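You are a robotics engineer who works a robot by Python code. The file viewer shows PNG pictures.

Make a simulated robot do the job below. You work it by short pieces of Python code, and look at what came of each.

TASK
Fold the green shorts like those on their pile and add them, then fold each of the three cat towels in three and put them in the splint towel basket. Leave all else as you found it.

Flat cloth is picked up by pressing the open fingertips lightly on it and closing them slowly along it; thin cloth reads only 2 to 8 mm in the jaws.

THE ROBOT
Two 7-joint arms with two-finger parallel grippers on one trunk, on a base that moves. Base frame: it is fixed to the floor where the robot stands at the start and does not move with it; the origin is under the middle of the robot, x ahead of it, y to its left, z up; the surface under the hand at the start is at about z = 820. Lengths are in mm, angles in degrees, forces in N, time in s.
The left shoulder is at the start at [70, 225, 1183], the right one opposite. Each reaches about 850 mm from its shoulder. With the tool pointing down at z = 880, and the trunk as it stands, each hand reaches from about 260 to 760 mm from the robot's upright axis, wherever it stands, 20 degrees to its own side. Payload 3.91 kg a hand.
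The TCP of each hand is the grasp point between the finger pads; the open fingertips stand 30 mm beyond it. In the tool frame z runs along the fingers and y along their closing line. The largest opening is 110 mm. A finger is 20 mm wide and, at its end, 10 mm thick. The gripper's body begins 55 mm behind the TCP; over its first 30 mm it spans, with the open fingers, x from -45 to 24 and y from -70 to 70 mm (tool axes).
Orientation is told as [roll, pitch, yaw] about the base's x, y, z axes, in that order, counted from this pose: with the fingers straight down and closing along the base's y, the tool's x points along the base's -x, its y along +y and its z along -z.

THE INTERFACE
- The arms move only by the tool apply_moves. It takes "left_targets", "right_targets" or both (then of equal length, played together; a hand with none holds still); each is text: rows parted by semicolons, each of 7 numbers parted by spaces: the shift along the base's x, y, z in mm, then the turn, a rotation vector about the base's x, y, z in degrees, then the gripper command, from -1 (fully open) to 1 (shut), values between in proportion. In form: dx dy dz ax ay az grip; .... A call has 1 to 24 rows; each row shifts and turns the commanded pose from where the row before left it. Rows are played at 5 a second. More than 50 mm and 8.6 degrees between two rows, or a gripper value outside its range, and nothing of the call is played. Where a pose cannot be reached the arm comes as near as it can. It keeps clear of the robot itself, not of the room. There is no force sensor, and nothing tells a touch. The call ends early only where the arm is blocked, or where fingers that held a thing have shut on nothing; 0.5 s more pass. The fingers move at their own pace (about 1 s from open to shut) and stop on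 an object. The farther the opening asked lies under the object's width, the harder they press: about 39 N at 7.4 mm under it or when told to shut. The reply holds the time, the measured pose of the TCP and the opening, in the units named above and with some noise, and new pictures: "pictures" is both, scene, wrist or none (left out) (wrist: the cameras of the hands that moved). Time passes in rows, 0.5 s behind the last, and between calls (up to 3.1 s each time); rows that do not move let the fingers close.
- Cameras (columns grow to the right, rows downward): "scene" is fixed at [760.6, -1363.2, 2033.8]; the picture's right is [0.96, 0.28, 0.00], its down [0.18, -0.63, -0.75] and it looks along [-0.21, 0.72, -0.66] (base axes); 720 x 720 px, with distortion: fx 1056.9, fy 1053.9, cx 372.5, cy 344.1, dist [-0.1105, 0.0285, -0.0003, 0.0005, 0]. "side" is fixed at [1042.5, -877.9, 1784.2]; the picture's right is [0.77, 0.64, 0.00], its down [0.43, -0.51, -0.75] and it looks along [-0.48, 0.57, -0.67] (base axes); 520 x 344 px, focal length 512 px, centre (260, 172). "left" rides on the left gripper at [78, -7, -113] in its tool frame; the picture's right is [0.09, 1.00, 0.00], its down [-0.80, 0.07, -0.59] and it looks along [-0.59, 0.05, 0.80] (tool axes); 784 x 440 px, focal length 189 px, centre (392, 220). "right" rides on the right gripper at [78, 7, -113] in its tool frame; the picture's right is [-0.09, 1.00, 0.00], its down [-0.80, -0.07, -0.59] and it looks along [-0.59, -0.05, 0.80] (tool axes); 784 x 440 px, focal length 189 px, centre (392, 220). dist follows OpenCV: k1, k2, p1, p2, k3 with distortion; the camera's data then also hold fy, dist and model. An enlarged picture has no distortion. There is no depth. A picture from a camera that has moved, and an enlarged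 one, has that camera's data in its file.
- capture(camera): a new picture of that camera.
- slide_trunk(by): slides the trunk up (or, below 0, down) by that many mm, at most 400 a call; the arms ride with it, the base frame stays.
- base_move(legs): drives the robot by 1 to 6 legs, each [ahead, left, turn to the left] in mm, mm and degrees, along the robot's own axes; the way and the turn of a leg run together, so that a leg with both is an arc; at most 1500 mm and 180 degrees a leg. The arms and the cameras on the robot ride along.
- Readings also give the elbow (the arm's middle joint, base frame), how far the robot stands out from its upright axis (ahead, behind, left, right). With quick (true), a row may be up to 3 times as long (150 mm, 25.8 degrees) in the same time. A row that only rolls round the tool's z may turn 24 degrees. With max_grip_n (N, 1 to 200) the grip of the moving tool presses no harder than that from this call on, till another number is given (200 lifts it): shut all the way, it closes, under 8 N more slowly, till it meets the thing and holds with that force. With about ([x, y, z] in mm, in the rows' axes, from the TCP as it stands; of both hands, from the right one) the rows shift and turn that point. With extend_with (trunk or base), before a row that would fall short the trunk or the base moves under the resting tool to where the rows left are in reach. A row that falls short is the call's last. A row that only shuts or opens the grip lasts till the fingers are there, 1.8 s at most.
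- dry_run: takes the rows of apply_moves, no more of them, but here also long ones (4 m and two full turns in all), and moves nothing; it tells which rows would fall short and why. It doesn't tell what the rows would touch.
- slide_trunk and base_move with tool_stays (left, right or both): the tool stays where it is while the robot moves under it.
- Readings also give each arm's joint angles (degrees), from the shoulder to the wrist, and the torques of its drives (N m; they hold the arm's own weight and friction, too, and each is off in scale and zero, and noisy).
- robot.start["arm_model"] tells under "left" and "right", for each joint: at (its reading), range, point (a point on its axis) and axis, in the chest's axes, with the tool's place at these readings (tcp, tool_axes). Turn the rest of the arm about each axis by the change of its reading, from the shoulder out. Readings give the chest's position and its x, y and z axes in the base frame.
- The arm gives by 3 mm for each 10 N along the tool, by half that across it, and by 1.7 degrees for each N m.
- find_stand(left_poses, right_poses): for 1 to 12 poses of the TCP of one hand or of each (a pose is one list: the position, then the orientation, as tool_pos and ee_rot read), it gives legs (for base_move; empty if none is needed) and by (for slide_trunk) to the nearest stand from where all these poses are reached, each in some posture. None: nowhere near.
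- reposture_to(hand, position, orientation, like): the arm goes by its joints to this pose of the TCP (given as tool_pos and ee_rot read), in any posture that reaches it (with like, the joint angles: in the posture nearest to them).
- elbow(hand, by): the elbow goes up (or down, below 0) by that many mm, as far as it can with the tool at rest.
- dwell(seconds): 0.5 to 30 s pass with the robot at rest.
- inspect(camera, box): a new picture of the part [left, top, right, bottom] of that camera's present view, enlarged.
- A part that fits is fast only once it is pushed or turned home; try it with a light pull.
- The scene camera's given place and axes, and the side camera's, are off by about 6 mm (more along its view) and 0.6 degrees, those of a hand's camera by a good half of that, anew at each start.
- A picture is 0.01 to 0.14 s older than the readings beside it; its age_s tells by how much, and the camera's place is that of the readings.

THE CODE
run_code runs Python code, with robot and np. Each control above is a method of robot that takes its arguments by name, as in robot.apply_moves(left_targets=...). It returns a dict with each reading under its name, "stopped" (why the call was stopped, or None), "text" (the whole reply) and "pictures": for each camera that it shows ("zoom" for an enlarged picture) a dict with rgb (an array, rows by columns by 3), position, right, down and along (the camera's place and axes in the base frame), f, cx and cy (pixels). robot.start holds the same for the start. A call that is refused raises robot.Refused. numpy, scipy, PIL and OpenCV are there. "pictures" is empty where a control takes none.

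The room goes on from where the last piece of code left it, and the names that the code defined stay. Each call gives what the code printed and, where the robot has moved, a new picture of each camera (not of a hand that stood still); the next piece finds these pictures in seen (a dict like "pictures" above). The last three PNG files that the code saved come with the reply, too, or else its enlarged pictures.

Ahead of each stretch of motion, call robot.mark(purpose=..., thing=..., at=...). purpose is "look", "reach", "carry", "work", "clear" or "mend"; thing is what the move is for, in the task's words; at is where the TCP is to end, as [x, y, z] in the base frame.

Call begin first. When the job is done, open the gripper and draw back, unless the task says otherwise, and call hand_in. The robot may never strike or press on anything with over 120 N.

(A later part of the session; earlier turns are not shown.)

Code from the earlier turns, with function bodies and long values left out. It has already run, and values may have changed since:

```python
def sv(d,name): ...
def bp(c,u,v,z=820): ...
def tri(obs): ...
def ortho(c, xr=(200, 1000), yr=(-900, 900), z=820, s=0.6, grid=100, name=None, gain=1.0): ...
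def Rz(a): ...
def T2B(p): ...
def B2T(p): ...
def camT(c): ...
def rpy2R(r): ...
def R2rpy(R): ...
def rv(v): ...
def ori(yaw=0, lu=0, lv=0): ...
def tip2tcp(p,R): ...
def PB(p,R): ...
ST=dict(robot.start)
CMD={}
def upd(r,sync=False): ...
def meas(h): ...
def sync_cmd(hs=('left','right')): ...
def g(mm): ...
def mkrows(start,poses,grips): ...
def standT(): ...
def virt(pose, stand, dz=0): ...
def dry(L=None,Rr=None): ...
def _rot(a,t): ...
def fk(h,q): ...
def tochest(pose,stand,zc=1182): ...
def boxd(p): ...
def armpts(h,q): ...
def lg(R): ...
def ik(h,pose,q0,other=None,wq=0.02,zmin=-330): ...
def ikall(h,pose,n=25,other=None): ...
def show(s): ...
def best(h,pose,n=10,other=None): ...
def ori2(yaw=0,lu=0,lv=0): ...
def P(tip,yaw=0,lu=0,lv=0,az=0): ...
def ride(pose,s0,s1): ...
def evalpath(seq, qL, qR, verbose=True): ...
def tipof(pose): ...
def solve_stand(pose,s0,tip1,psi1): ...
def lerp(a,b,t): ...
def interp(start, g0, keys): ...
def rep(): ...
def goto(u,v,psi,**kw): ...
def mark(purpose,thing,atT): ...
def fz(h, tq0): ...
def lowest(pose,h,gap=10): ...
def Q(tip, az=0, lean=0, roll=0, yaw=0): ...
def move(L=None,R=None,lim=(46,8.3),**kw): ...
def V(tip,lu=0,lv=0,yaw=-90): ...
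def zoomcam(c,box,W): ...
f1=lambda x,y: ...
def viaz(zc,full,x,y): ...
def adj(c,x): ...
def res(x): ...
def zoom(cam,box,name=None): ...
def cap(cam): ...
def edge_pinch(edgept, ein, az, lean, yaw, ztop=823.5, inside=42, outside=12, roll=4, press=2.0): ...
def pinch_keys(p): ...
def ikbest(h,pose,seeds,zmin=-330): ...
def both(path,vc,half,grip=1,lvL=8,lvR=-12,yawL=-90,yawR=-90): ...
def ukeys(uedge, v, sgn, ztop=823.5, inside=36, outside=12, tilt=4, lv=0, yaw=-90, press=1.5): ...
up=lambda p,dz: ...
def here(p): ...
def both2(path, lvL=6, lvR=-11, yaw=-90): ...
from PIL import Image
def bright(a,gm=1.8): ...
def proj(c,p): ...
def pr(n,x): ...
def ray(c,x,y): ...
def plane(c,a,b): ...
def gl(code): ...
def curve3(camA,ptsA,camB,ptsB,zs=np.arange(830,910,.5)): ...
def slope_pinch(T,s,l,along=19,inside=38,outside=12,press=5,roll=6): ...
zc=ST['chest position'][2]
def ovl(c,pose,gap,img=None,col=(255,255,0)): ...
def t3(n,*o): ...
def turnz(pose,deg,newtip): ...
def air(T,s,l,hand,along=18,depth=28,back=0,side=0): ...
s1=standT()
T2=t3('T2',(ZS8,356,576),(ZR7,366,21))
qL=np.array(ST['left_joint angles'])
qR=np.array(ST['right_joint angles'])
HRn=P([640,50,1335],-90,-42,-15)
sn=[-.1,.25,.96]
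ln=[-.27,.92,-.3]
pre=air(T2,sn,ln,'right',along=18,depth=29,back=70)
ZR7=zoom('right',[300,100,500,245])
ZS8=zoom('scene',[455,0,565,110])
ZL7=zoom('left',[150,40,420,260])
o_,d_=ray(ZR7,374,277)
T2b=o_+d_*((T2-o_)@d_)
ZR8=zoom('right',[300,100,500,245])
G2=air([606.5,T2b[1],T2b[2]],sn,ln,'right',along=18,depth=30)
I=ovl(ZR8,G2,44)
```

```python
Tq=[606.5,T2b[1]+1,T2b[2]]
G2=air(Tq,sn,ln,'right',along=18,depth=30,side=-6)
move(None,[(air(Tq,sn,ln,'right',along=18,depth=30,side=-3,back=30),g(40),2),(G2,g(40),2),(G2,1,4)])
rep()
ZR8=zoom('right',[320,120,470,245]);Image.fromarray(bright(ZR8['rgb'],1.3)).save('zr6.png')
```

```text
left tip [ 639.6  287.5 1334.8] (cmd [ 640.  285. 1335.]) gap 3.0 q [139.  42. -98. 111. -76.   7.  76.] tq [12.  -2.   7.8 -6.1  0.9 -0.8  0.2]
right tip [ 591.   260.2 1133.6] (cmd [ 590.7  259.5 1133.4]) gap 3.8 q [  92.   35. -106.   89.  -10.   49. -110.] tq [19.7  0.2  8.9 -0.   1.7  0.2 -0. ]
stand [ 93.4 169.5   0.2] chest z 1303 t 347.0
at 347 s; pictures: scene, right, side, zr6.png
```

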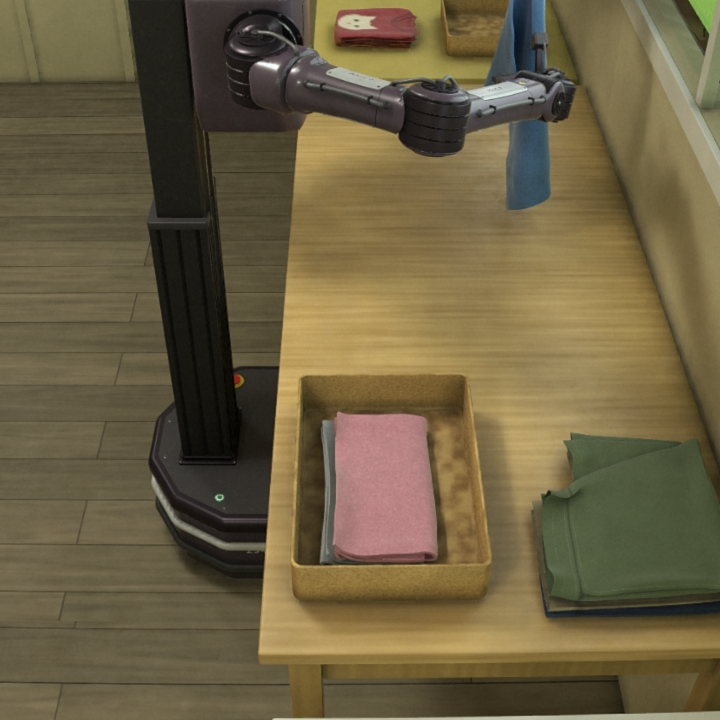

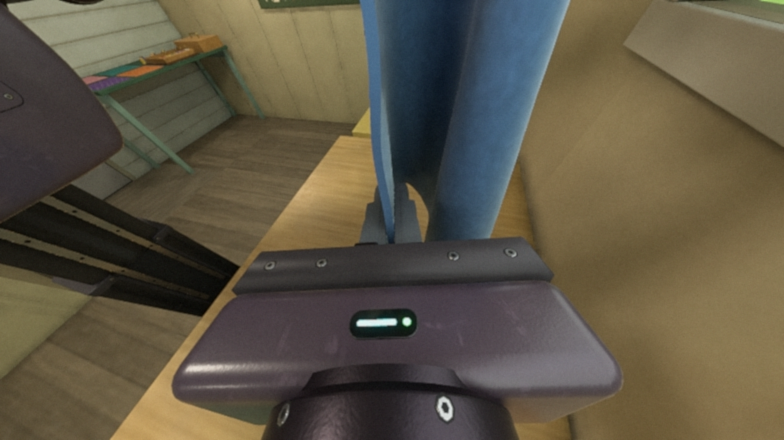

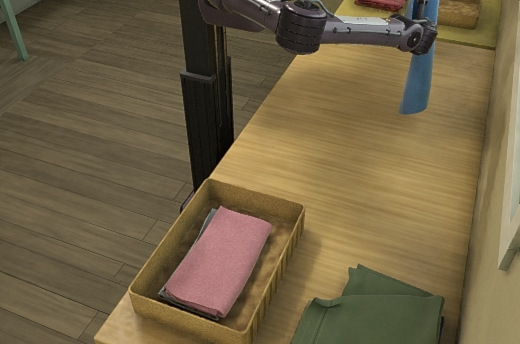

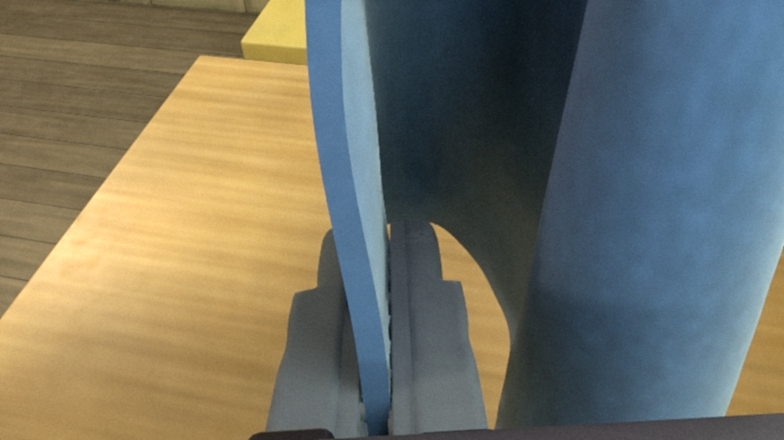

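```python
HL=P([670,289,1335],-90,-44,8); HRn=P([670,61,1335],-90,-44,-14)
L0=CMD['left']; R0_=CMD['right']; kl=[];kr=[]
d0=tipof(R0_)-tipof(L0); d1=tipof(HRn)-tipof(HL)
for t in np.linspace(0,1,10)[1:]:
    pl=lerp(L0,HL,t); Rr=lerp(R0_,HRn,t)[1]
    dd=(1-t)*d0/np.linalg.norm(d0)+t*d1/np.linalg.norm(d1); dd*=(np.linalg.norm(d0)+(np.linalg.norm(d1)-np.linalg.norm(d0))*t**2)/np.linalg.norm(dd)
    kl.append((pl,1,1)); kr.append(((tip2tcp(tipof(pl)+dd,Rr),Rr),1,1))
mark('work','blue cat towel',tipof(HRn))
move(kl,kr)
rep()
ZS5=zoom('scene',[440,0,680,240]); Image.fromarray(bright(ZS5['rgb'],1.4)).save('zs5.png')
ZD5=zoom('side',[320,0,520,132]); Image.fromarray(bright(ZD5['rgb'],1.3)).resize((1040,688),Image.LANCZOS).save('zd5.png')
```

```text
left tip [ 669.6  291.4 1335.3] (cmd [ 670.  289. 1335.]) gap 3.0 q [ 144.   38. -108.  106.  -70.    6.   74.] tq [12.8 -1.4  7.7 -5.8  0.8 -0.8  0.1]
right tip [ 670.7   61.7 1335.1] (cmd [ 670.   61. 1335.]) gap 3.8 q [ 147.   39. -112.  108.  -65.    8. -101.] tq [13.7 -1.5  6.6 -5.2  0.9 -0.7  0.1]
stand [ 93.4 169.5   0.2] chest z 1303 t 351.2
at 352 s; pictures: scene, right, left, side, zs5.png, zd5.png
```

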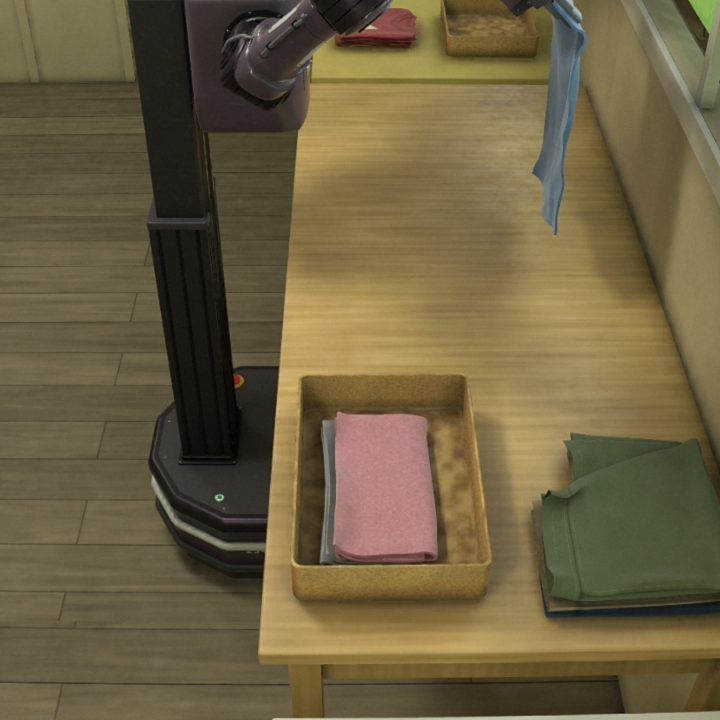

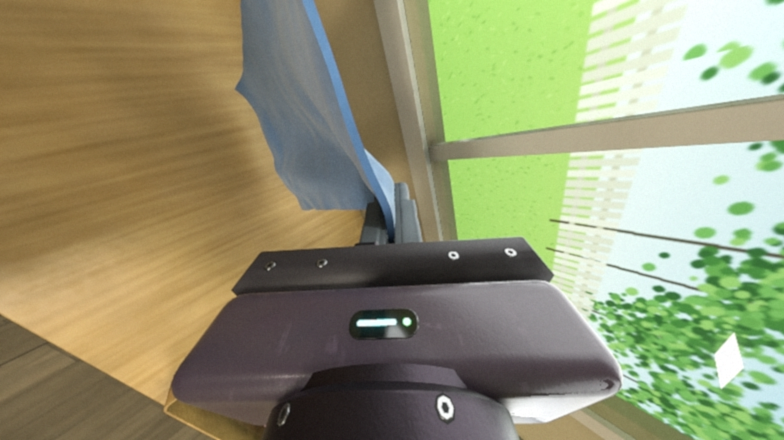

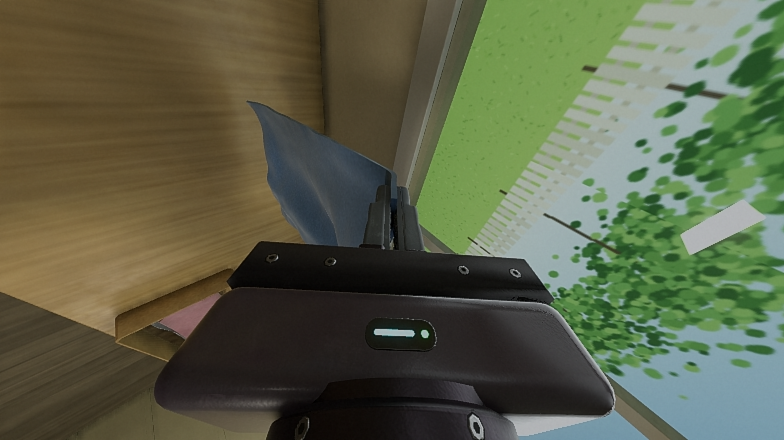

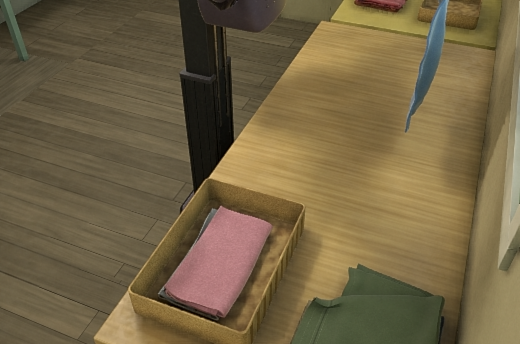

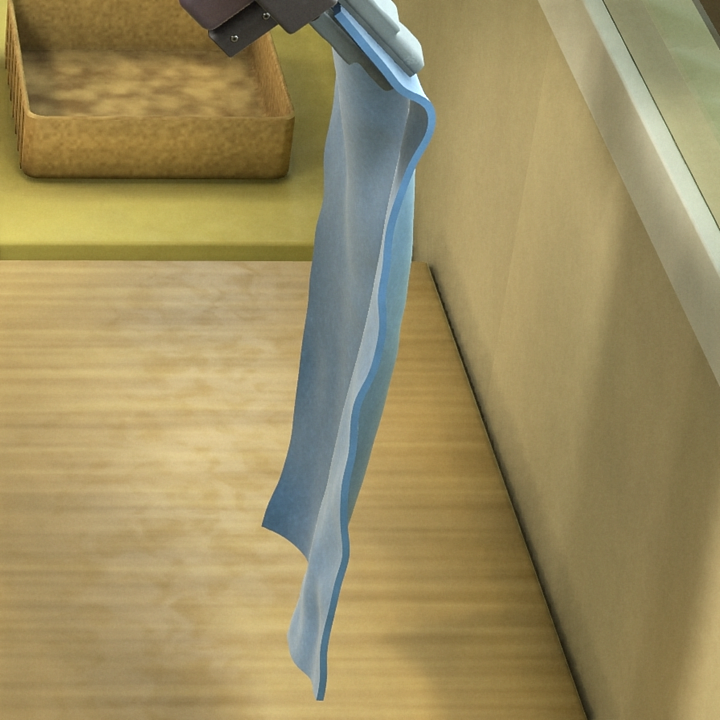

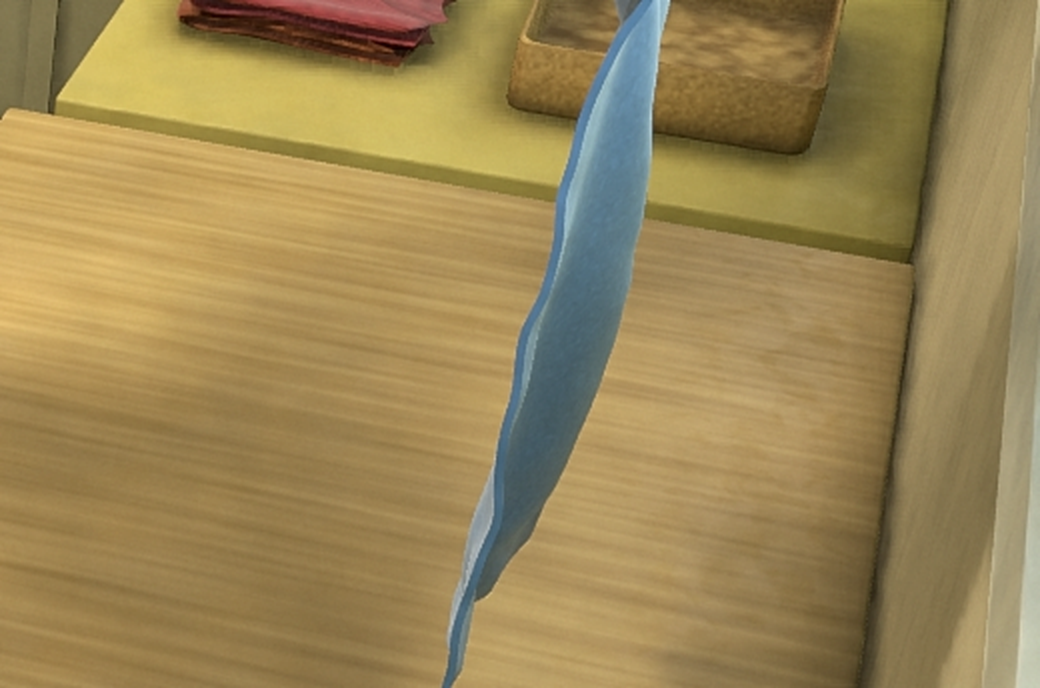

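```python
ZS6=zoom('scene',[535,0,595,60]); Image.fromarray(bright(ZS6['rgb'],1.4)).save('zs6.png')
ZL7=zoom('left',[350,160,440,250]); Image.fromarray(bright(ZL7['rgb'],2.2)).save('zl5.png')
ZS5=zoom('scene',[500,130,620,250]); Image.fromarray(bright(ZS5['rgb'],1.4)).save('zs5.png')
ZD5=zoom('side',[380,80,460,140])
pr_=meas('right')
def tool_hit(c,x,y,pose,ax,val):
    o,d=ray(c,x,y); o=pose[1].T@(o-pose[0]); d=pose[1].T@d; return (o+d*(val-o[ax])/d[ax]).round(1)
print(tipof(pr_),proj(ZS6,tipof(pr_)),proj(ZS6,pr_[0]+pr_[1]@np.array([-10,0,30])))
```

```text
[ 670.65677889   61.69339645 1335.06323457] [463.85388294 222.76545753] [472.21979237 269.48827745]
at 354 s; pictures: zs6.png, zl5.png, zs5.png
```

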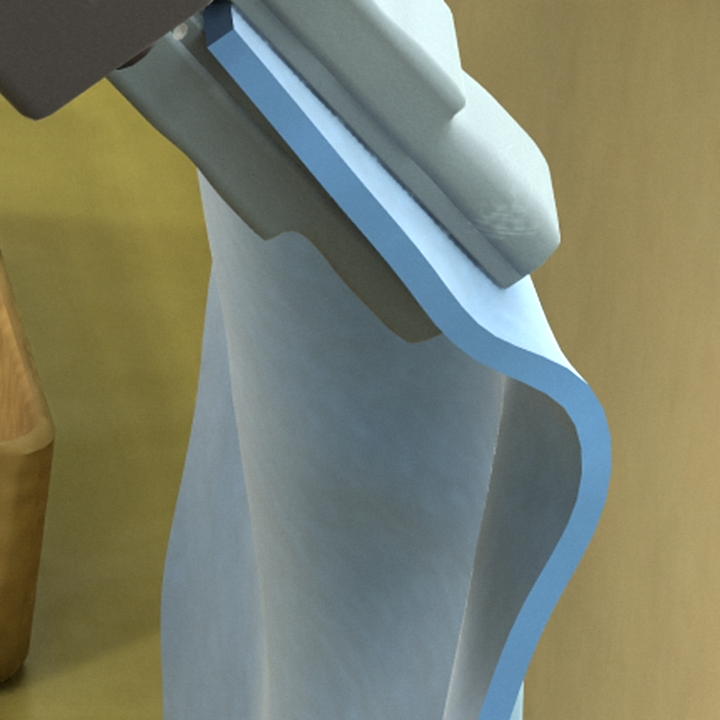

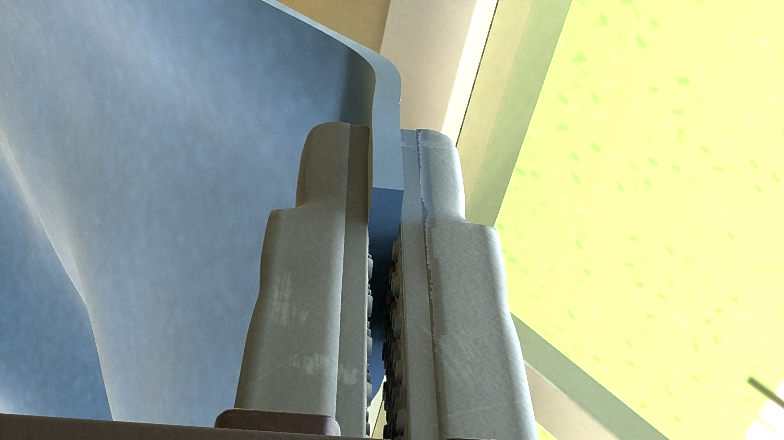

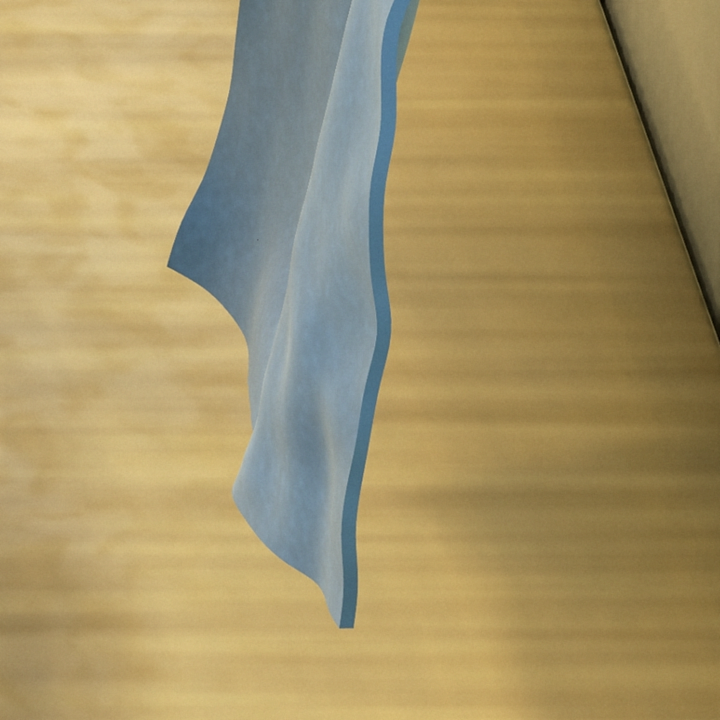

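```python
print('R corner',tool_hit(ZS6,220-20,45-34,pr_,1,0),'R edge at tip',tool_hit(ZS6,470-20,335-34,pr_,1,0))
pl_=meas('left')
print('finger tip edge',tool_hit(ZL7,388,126,pl_,0,10))
for xx in (12,16,20,24): print(xx,tool_hit(ZL7,388,190,pl_,0,xx))
Lc=cap('left'); Rc=cap('right'); Sc=cap('scene'); Dc=cap('side')
ZL8=zoom('left',[200,60,400,200]); Image.fromarray(bright(ZL8['rgb'],2.2)).save('zl5.png')
ZR8=zoom('right',[220,60,420,230]); Image.fromarray(bright(ZR8['rgb'],1.2)).save('zr5.png')
ZS5=zoom('scene',[500,130,620,250]); Image.fromarray(bright(ZS5['rgb'],1.4)).save('zs5.png')
```

```text
R corner [-16.9   0.  -34.6] R edge at tip [-24.5   0.   21.8]
finger tip edge [10.   0.7 26.8]
12 [12.   0.3  2.2]
16 [16.  -0.1 -4.7]
20 [ 20.   -0.6 -11.6]
24 [ 24.   -1.  -18.5]
at 354 s; pictures: zl5.png, zr5.png, zs5.png
```

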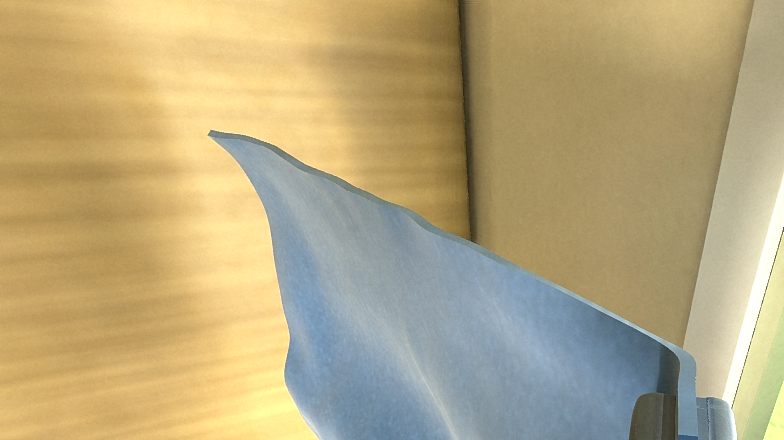

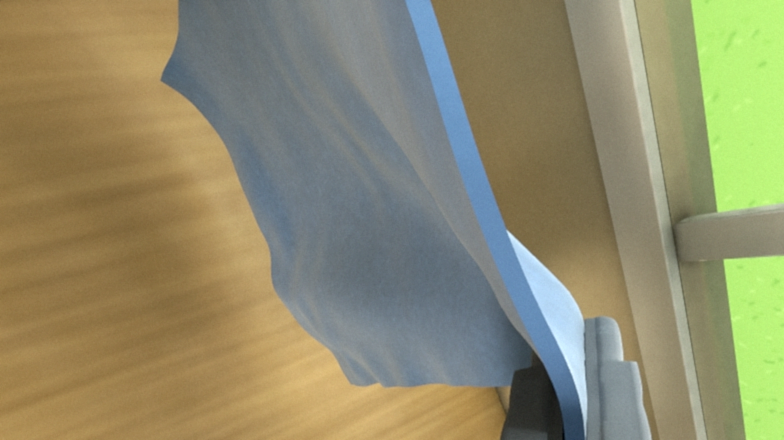

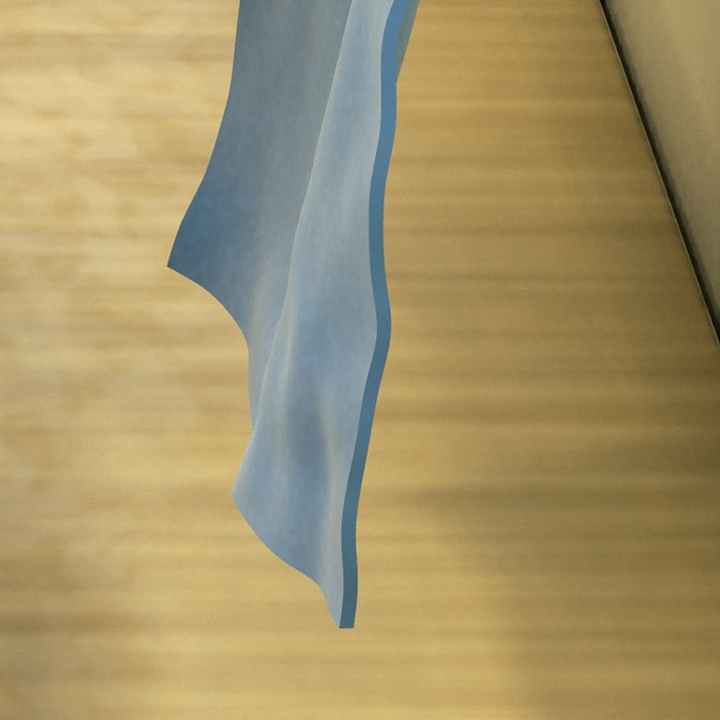

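```python
BL=t3('BL',(ZL8,210,133),(ZS5,168,266),(ZR8,163,79))
BR=t3('BR',(ZS5,346,628),(ZR8,352,385))
print(np.linalg.norm(BL-BR))
# the right finger's own marks, to scale the depth
for q_ in ([-10,7,30],[-10,-7,30],[-10,12,30],[-10,2,0],[-10,2,-30],[-10,2,-55]): print(q_,proj(ZS6,pr_[0]+pr_[1]@np.array(q_)).round())
```

```text
BL [660.8 254.2 923.8] [2.1, 0.8, 2.7]
BR [677.2 -10.1 962.6] [0.4, 0.4]
267.6367616281644
[-10, 7, 30] [515. 240.]
[-10, -7, 30] [430. 299.]
[-10, 12, 30] [546. 219.]
[-10, 2, 0] [357. 128.]
[-10, 2, -30] [227.  -8.]
[-10, 2, -55] [ 117. -124.]
at 354 s; pictures: none, as the robot has not moved
```

```python
def skew(path,vc=175,half=114,lvL=8,lvR=-12,D=33):
    # rows: (u,z,lu,n,phi[,grip[,luR]]); phi: the cloth's way from the tips, 0 down, -90 toward the robot
    L=[];R=[]
    for p in path:
        ph=np.radians(p[4]); gr=p[5] if len(p)>5 else 1
        L.append((P([p[0],vc+half,p[1]],-90,p[2],lvL),gr,p[3]))
        R.append((P([p[0]+D*np.sin(ph),vc-half,p[1]-D*np.cos(ph)],-90,p[6] if len(p)>6 else p[2],lvR),gr,p[3]))
    return L,R
K=skew([(712,1292,-43,7,0),(706,1262,-41,2,0),(672,1196,-37,3,0),(540,1055,-24,6,0),(445,960,-10,5,0)])
if move(*K,test=True):
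    mark('work','blue cat towel',[445,175,960])
    move(*K); rep()
    ZS5=zoom('scene',[380,110,640,330]); Image.fromarray(bright(ZS5['rgb'],1.3)).save('zs5.png')
    ZD5=zoom('side',[300,50,490,176]); Image.fromarray(bright(ZD5['rgb'],1.2)).resize((1040,688),Image.LANCZOS).save('zd5.png')
    ortho(ZS5,(380,800),(-30,380),823,2,50,'o.png',1.3)
```

```text
left rows 23 max step 33.2 mm 2.8 deg
right rows 23 max step 33.3 mm 2.8 deg
DRY: every row is in reach
left tip [444.1 291.3 960.2] (cmd [445. 289. 960.]) gap 3.0 q [ 110.   43. -125.  136.  -56.  -14.   86.] tq [11.3 -1.6  6.4 -0.3  0.4 -0.   0.2]
right tip [445.4  61.1 927.3] (cmd [445.  61. 927.]) gap 3.8 q [ 101.   47. -125.  134.  -51.  -21. -101.] tq [12.9 -0.5  5.4  1.3  0.5  0.   0.1]
stand [ 93.4 169.5   0.2] chest z 1303 t 359.1
at 359 s; pictures: scene, right, left, side, zs5.png, zd5.png, o.png
```

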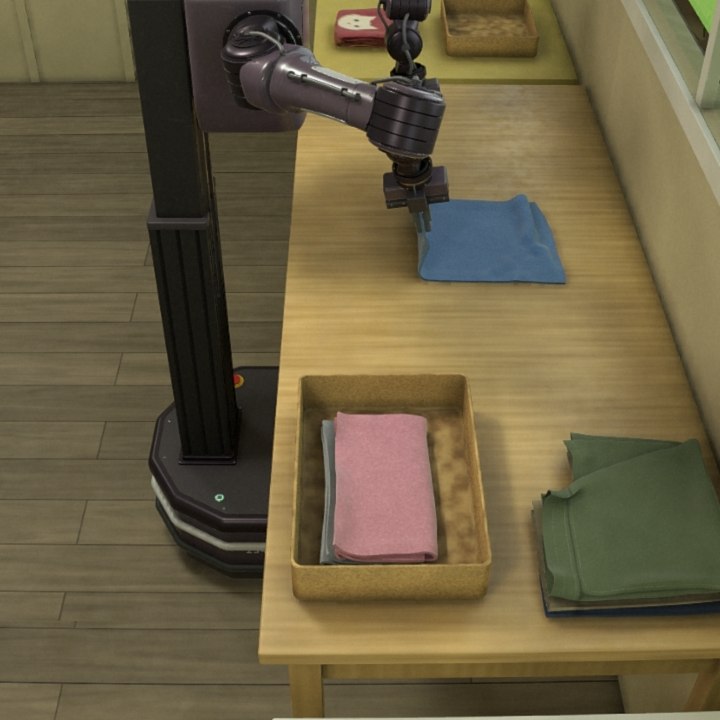

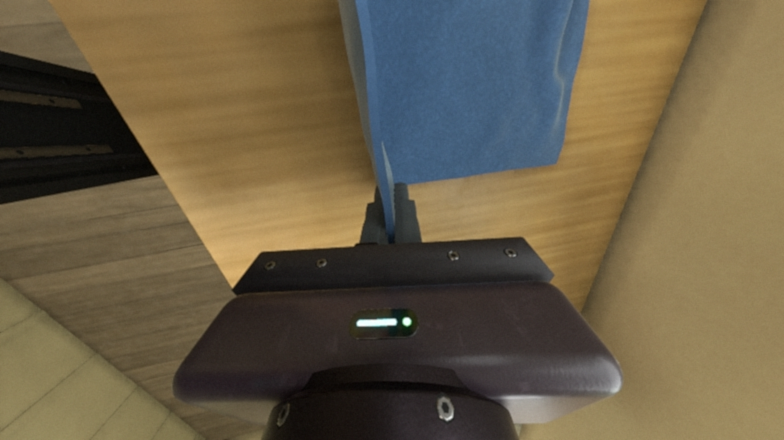

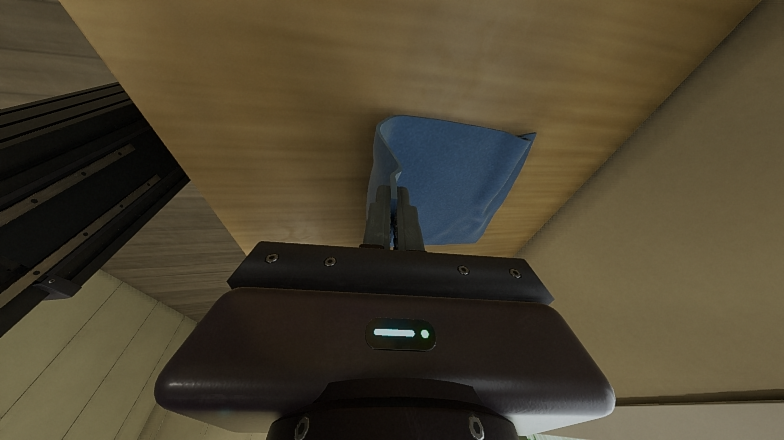

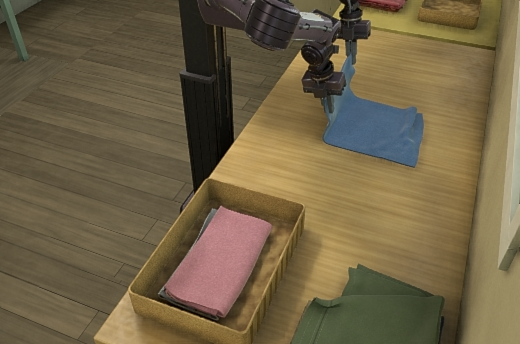

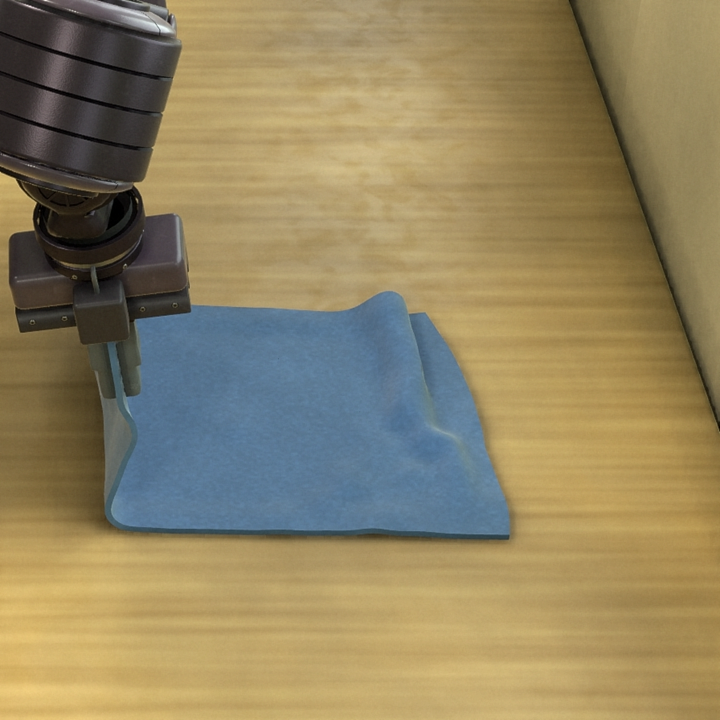

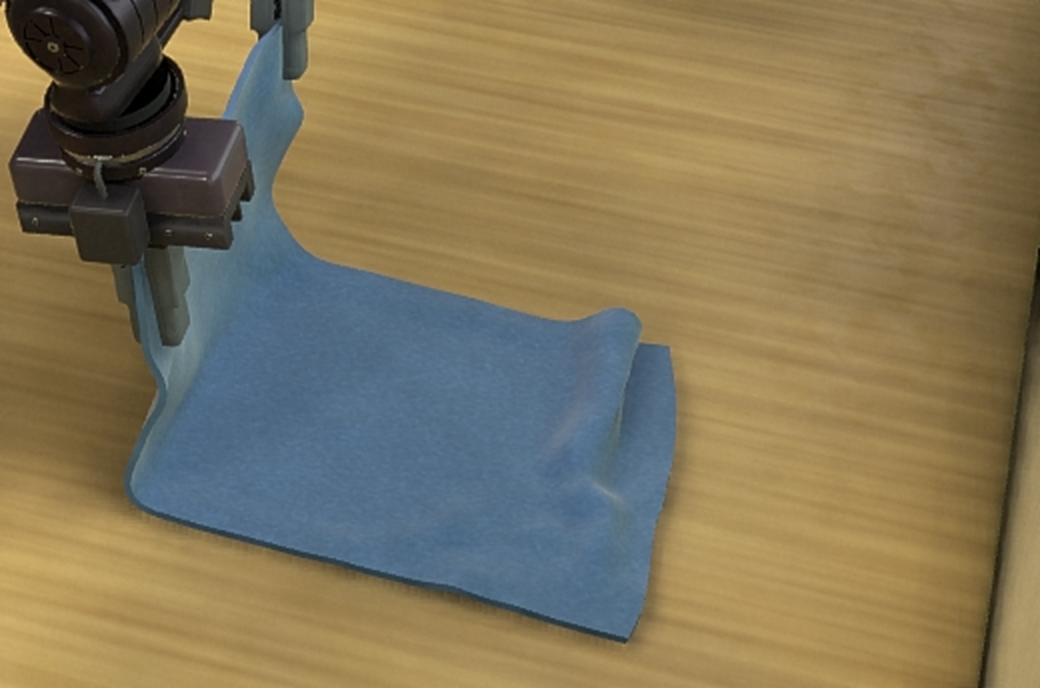

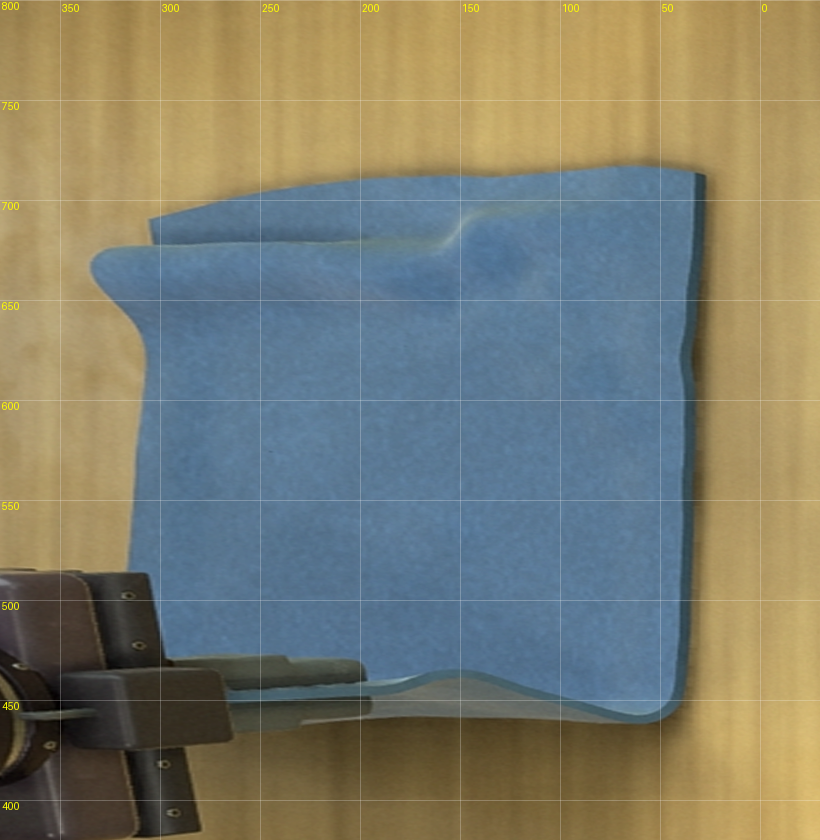

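```python
ZD5=zoom('side',[300,50,490,176]); Image.fromarray(bright(ZD5['rgb'],1.2)).resize((1040,688),Image.LANCZOS).save('zd5.png')
ZL7=zoom('left',[360,90,560,250]); Image.fromarray(bright(ZL7['rgb'],2)).save('zl5.png')
K=skew([(418,1020,-8,4,22)])
move(*K,test=True)
```

```text
left rows 4 max step 16.4 mm 0.5 deg
right rows 4 max step 16.0 mm 0.5 deg
DRY: every row is in reach
at 360 s; pictures: scene, side, zd5.png, zl5.png
```

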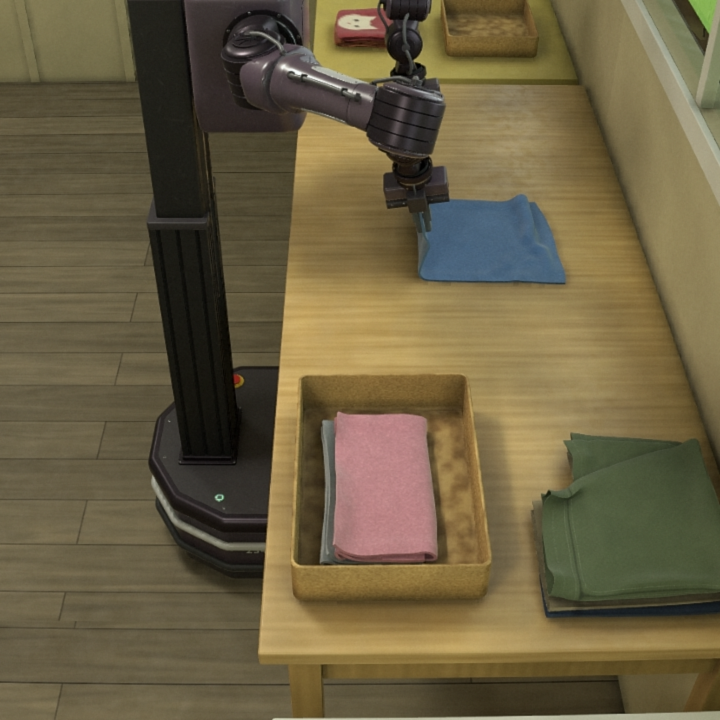

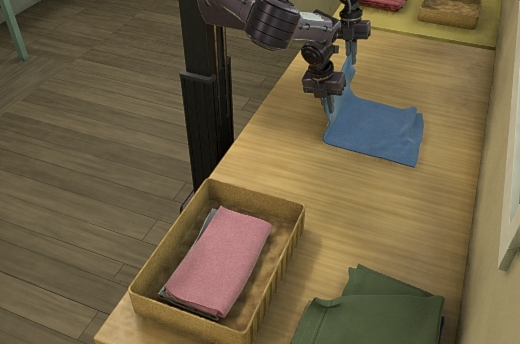

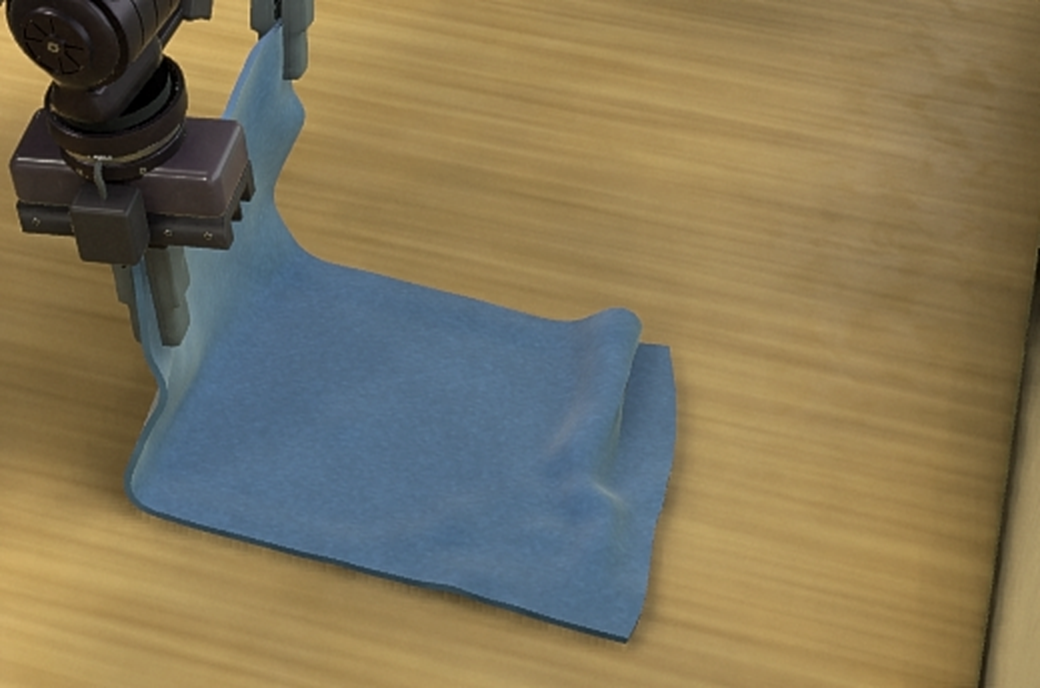

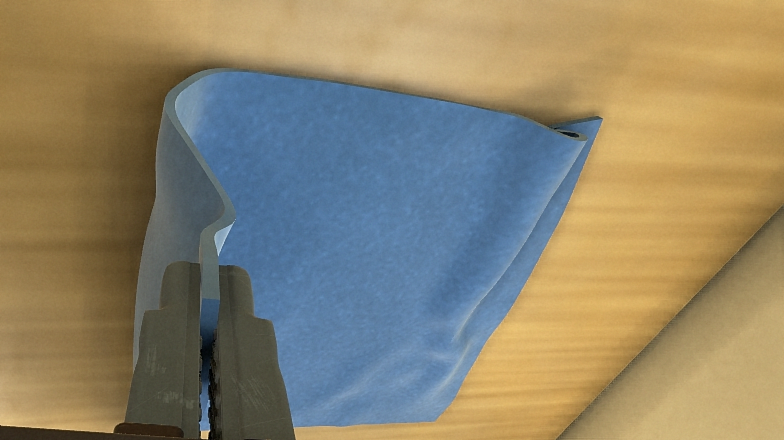

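```python
K=skew([(415,1055,-6,5,15)])
mark('mend','blue cat towel',[415,175,1055])
move(*K); rep()
ZS5=zoom('scene',[380,110,640,330])
ZD5=zoom('side',[300,50,490,176]); Image.fromarray(bright(ZD5['rgb'],1.2)).resize((1040,688),Image.LANCZOS).save('zd5.png')
ortho(ZS5,(380,800),(-30,380),823,2,50,'o.png',1.3)
```

```text
left tip [ 415.1  291.7 1055.1] (cmd [ 415.  289. 1055.]) gap 3.0 q [ 122.   49. -111.  144.  -68.    8.   95.] tq [ 9.4 -2.7  6.  -2.4  0.5 -0.2  0.2]
right tip [ 423.9   61.3 1023.2] (cmd [ 423.5   61.  1023.1]) gap 3.8 q [ 115.   51. -114.  142.  -64.   -0.  -89.] tq [10.9 -2.1  5.1 -0.9  0.6 -0.   0. ]
stand [ 93.4 169.5   0.2] chest z 1303 t 361.2
at 361 s; pictures: scene, right, left, side, zd5.png, o.png
```

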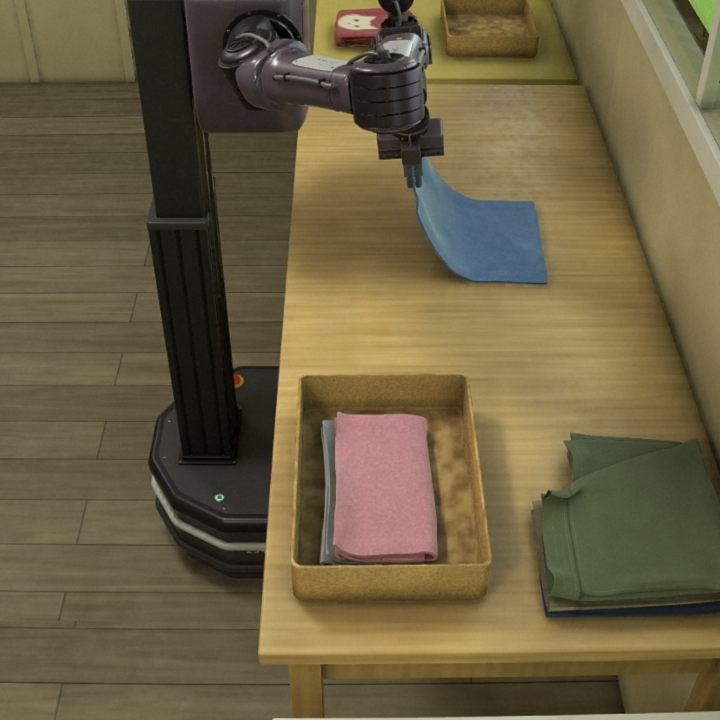

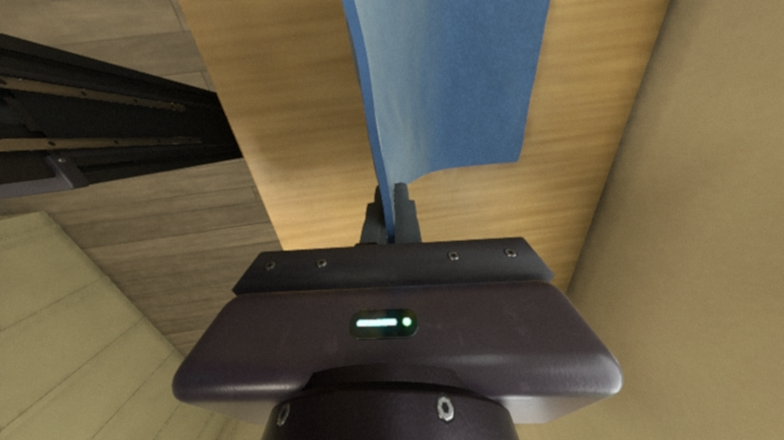

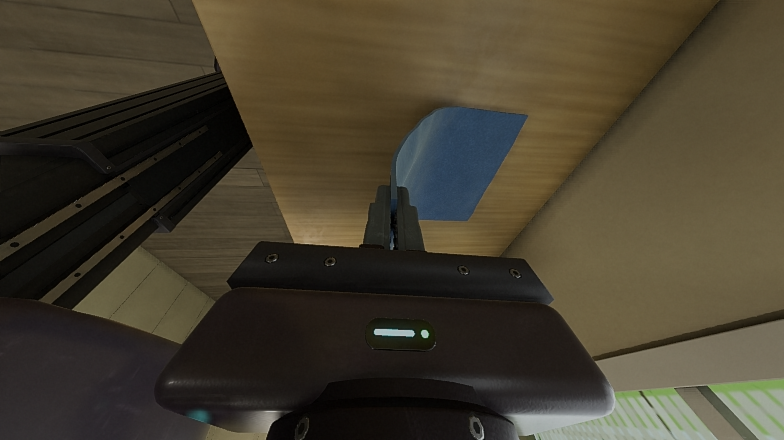

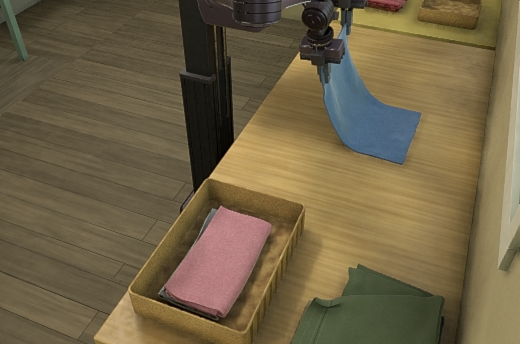

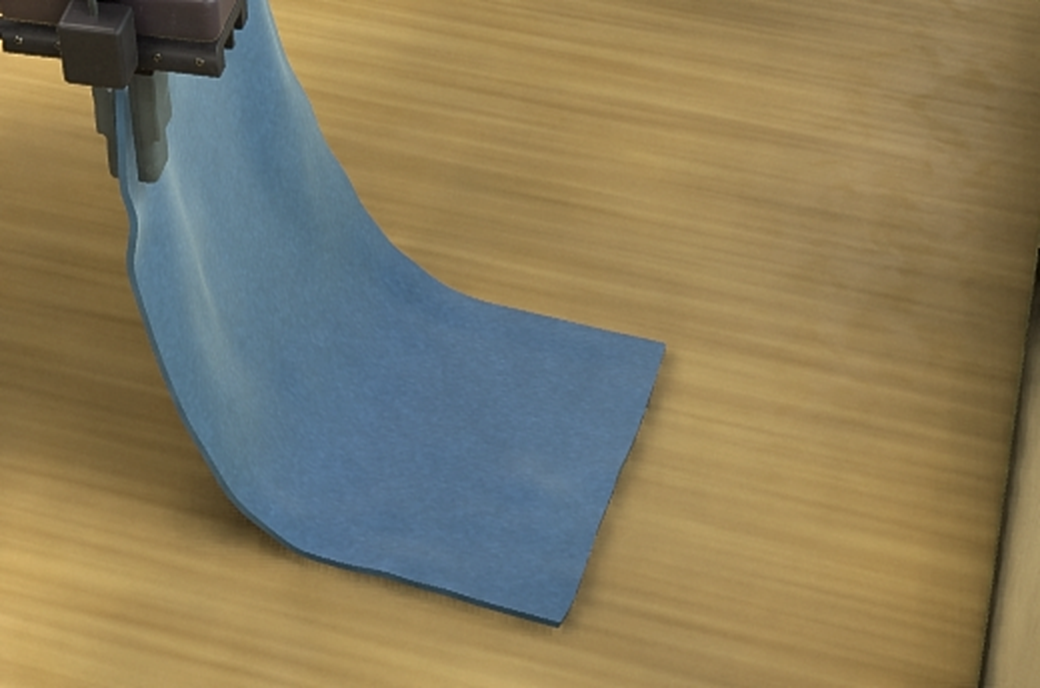

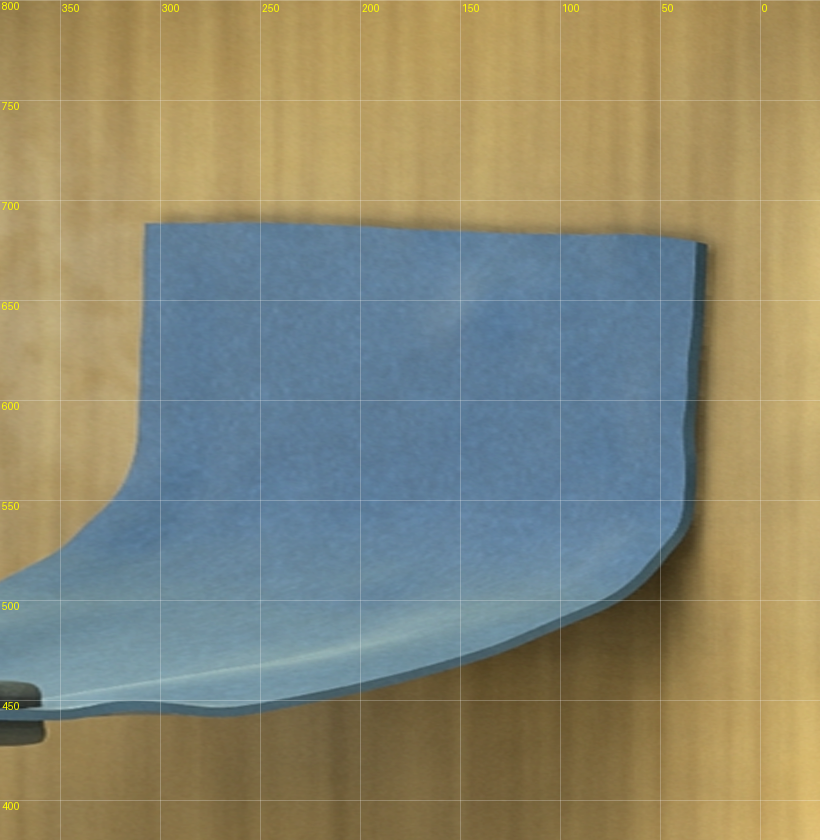

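```python
vL,vR=289.5,61.5
KL=[(P([408,vL,965],-90,-4,8),1,4),(P([437,vL,908],-90,0,8),1,3),(P([477,vL,861],-90,8,8),1,3),(P([500,vL,841],-90,13,8),1,2)]
KR=[(P([403,vR,936],-90,-3,-12),1,4),(P([420,vR,888],-90,4,-12),1,3),(P([448,vR,853],-90,14,-12),1,3),(P([462,vR,841],-90,20,-12),1,2)]
if move(KL,KR,test=True):
    mark('work','blue cat towel',[480,175,841])
    move(KL,KR); rep()
    ZS5=zoom('scene',[350,140,590,320]); Image.fromarray(bright(ZS5['rgb'],1.3)).save('zs5.png')
    ZD5=zoom('side',[280,60,450,172]); Image.fromarray(bright(ZD5['rgb'],1.2)).resize((1040,688),Image.LANCZOS).save('zd5.png')
    ortho(ZS5,(340,740),(-30,380),826,2,50,'o.png',1.3)
```

```text
left rows 12 max step 24.2 mm 2.7 deg
right rows 12 max step 26.0 mm 3.3 deg
DRY: every row is in reach
left tip [499.4 291.5 841.4] (cmd [500.  289.5 841. ]) gap 3.0 q [  91.   29. -126.   96.  -53.   12.   64.] tq [15.7  0.   7.4  0.1  0.2  0.2  0.2]
right tip [462.2  62.  841.2] (cmd [462.   61.5 841. ]) gap 3.8 q [  90.   31. -126.   97.  -52.   18. -117.] tq [17.4  0.5  6.   0.9  0.1  0.4  0. ]
stand [ 93.4 169.5   0.2] chest z 1302 t 364.9
at 365 s; pictures: scene, right, left, side, zs5.png, zd5.png, o.png
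```

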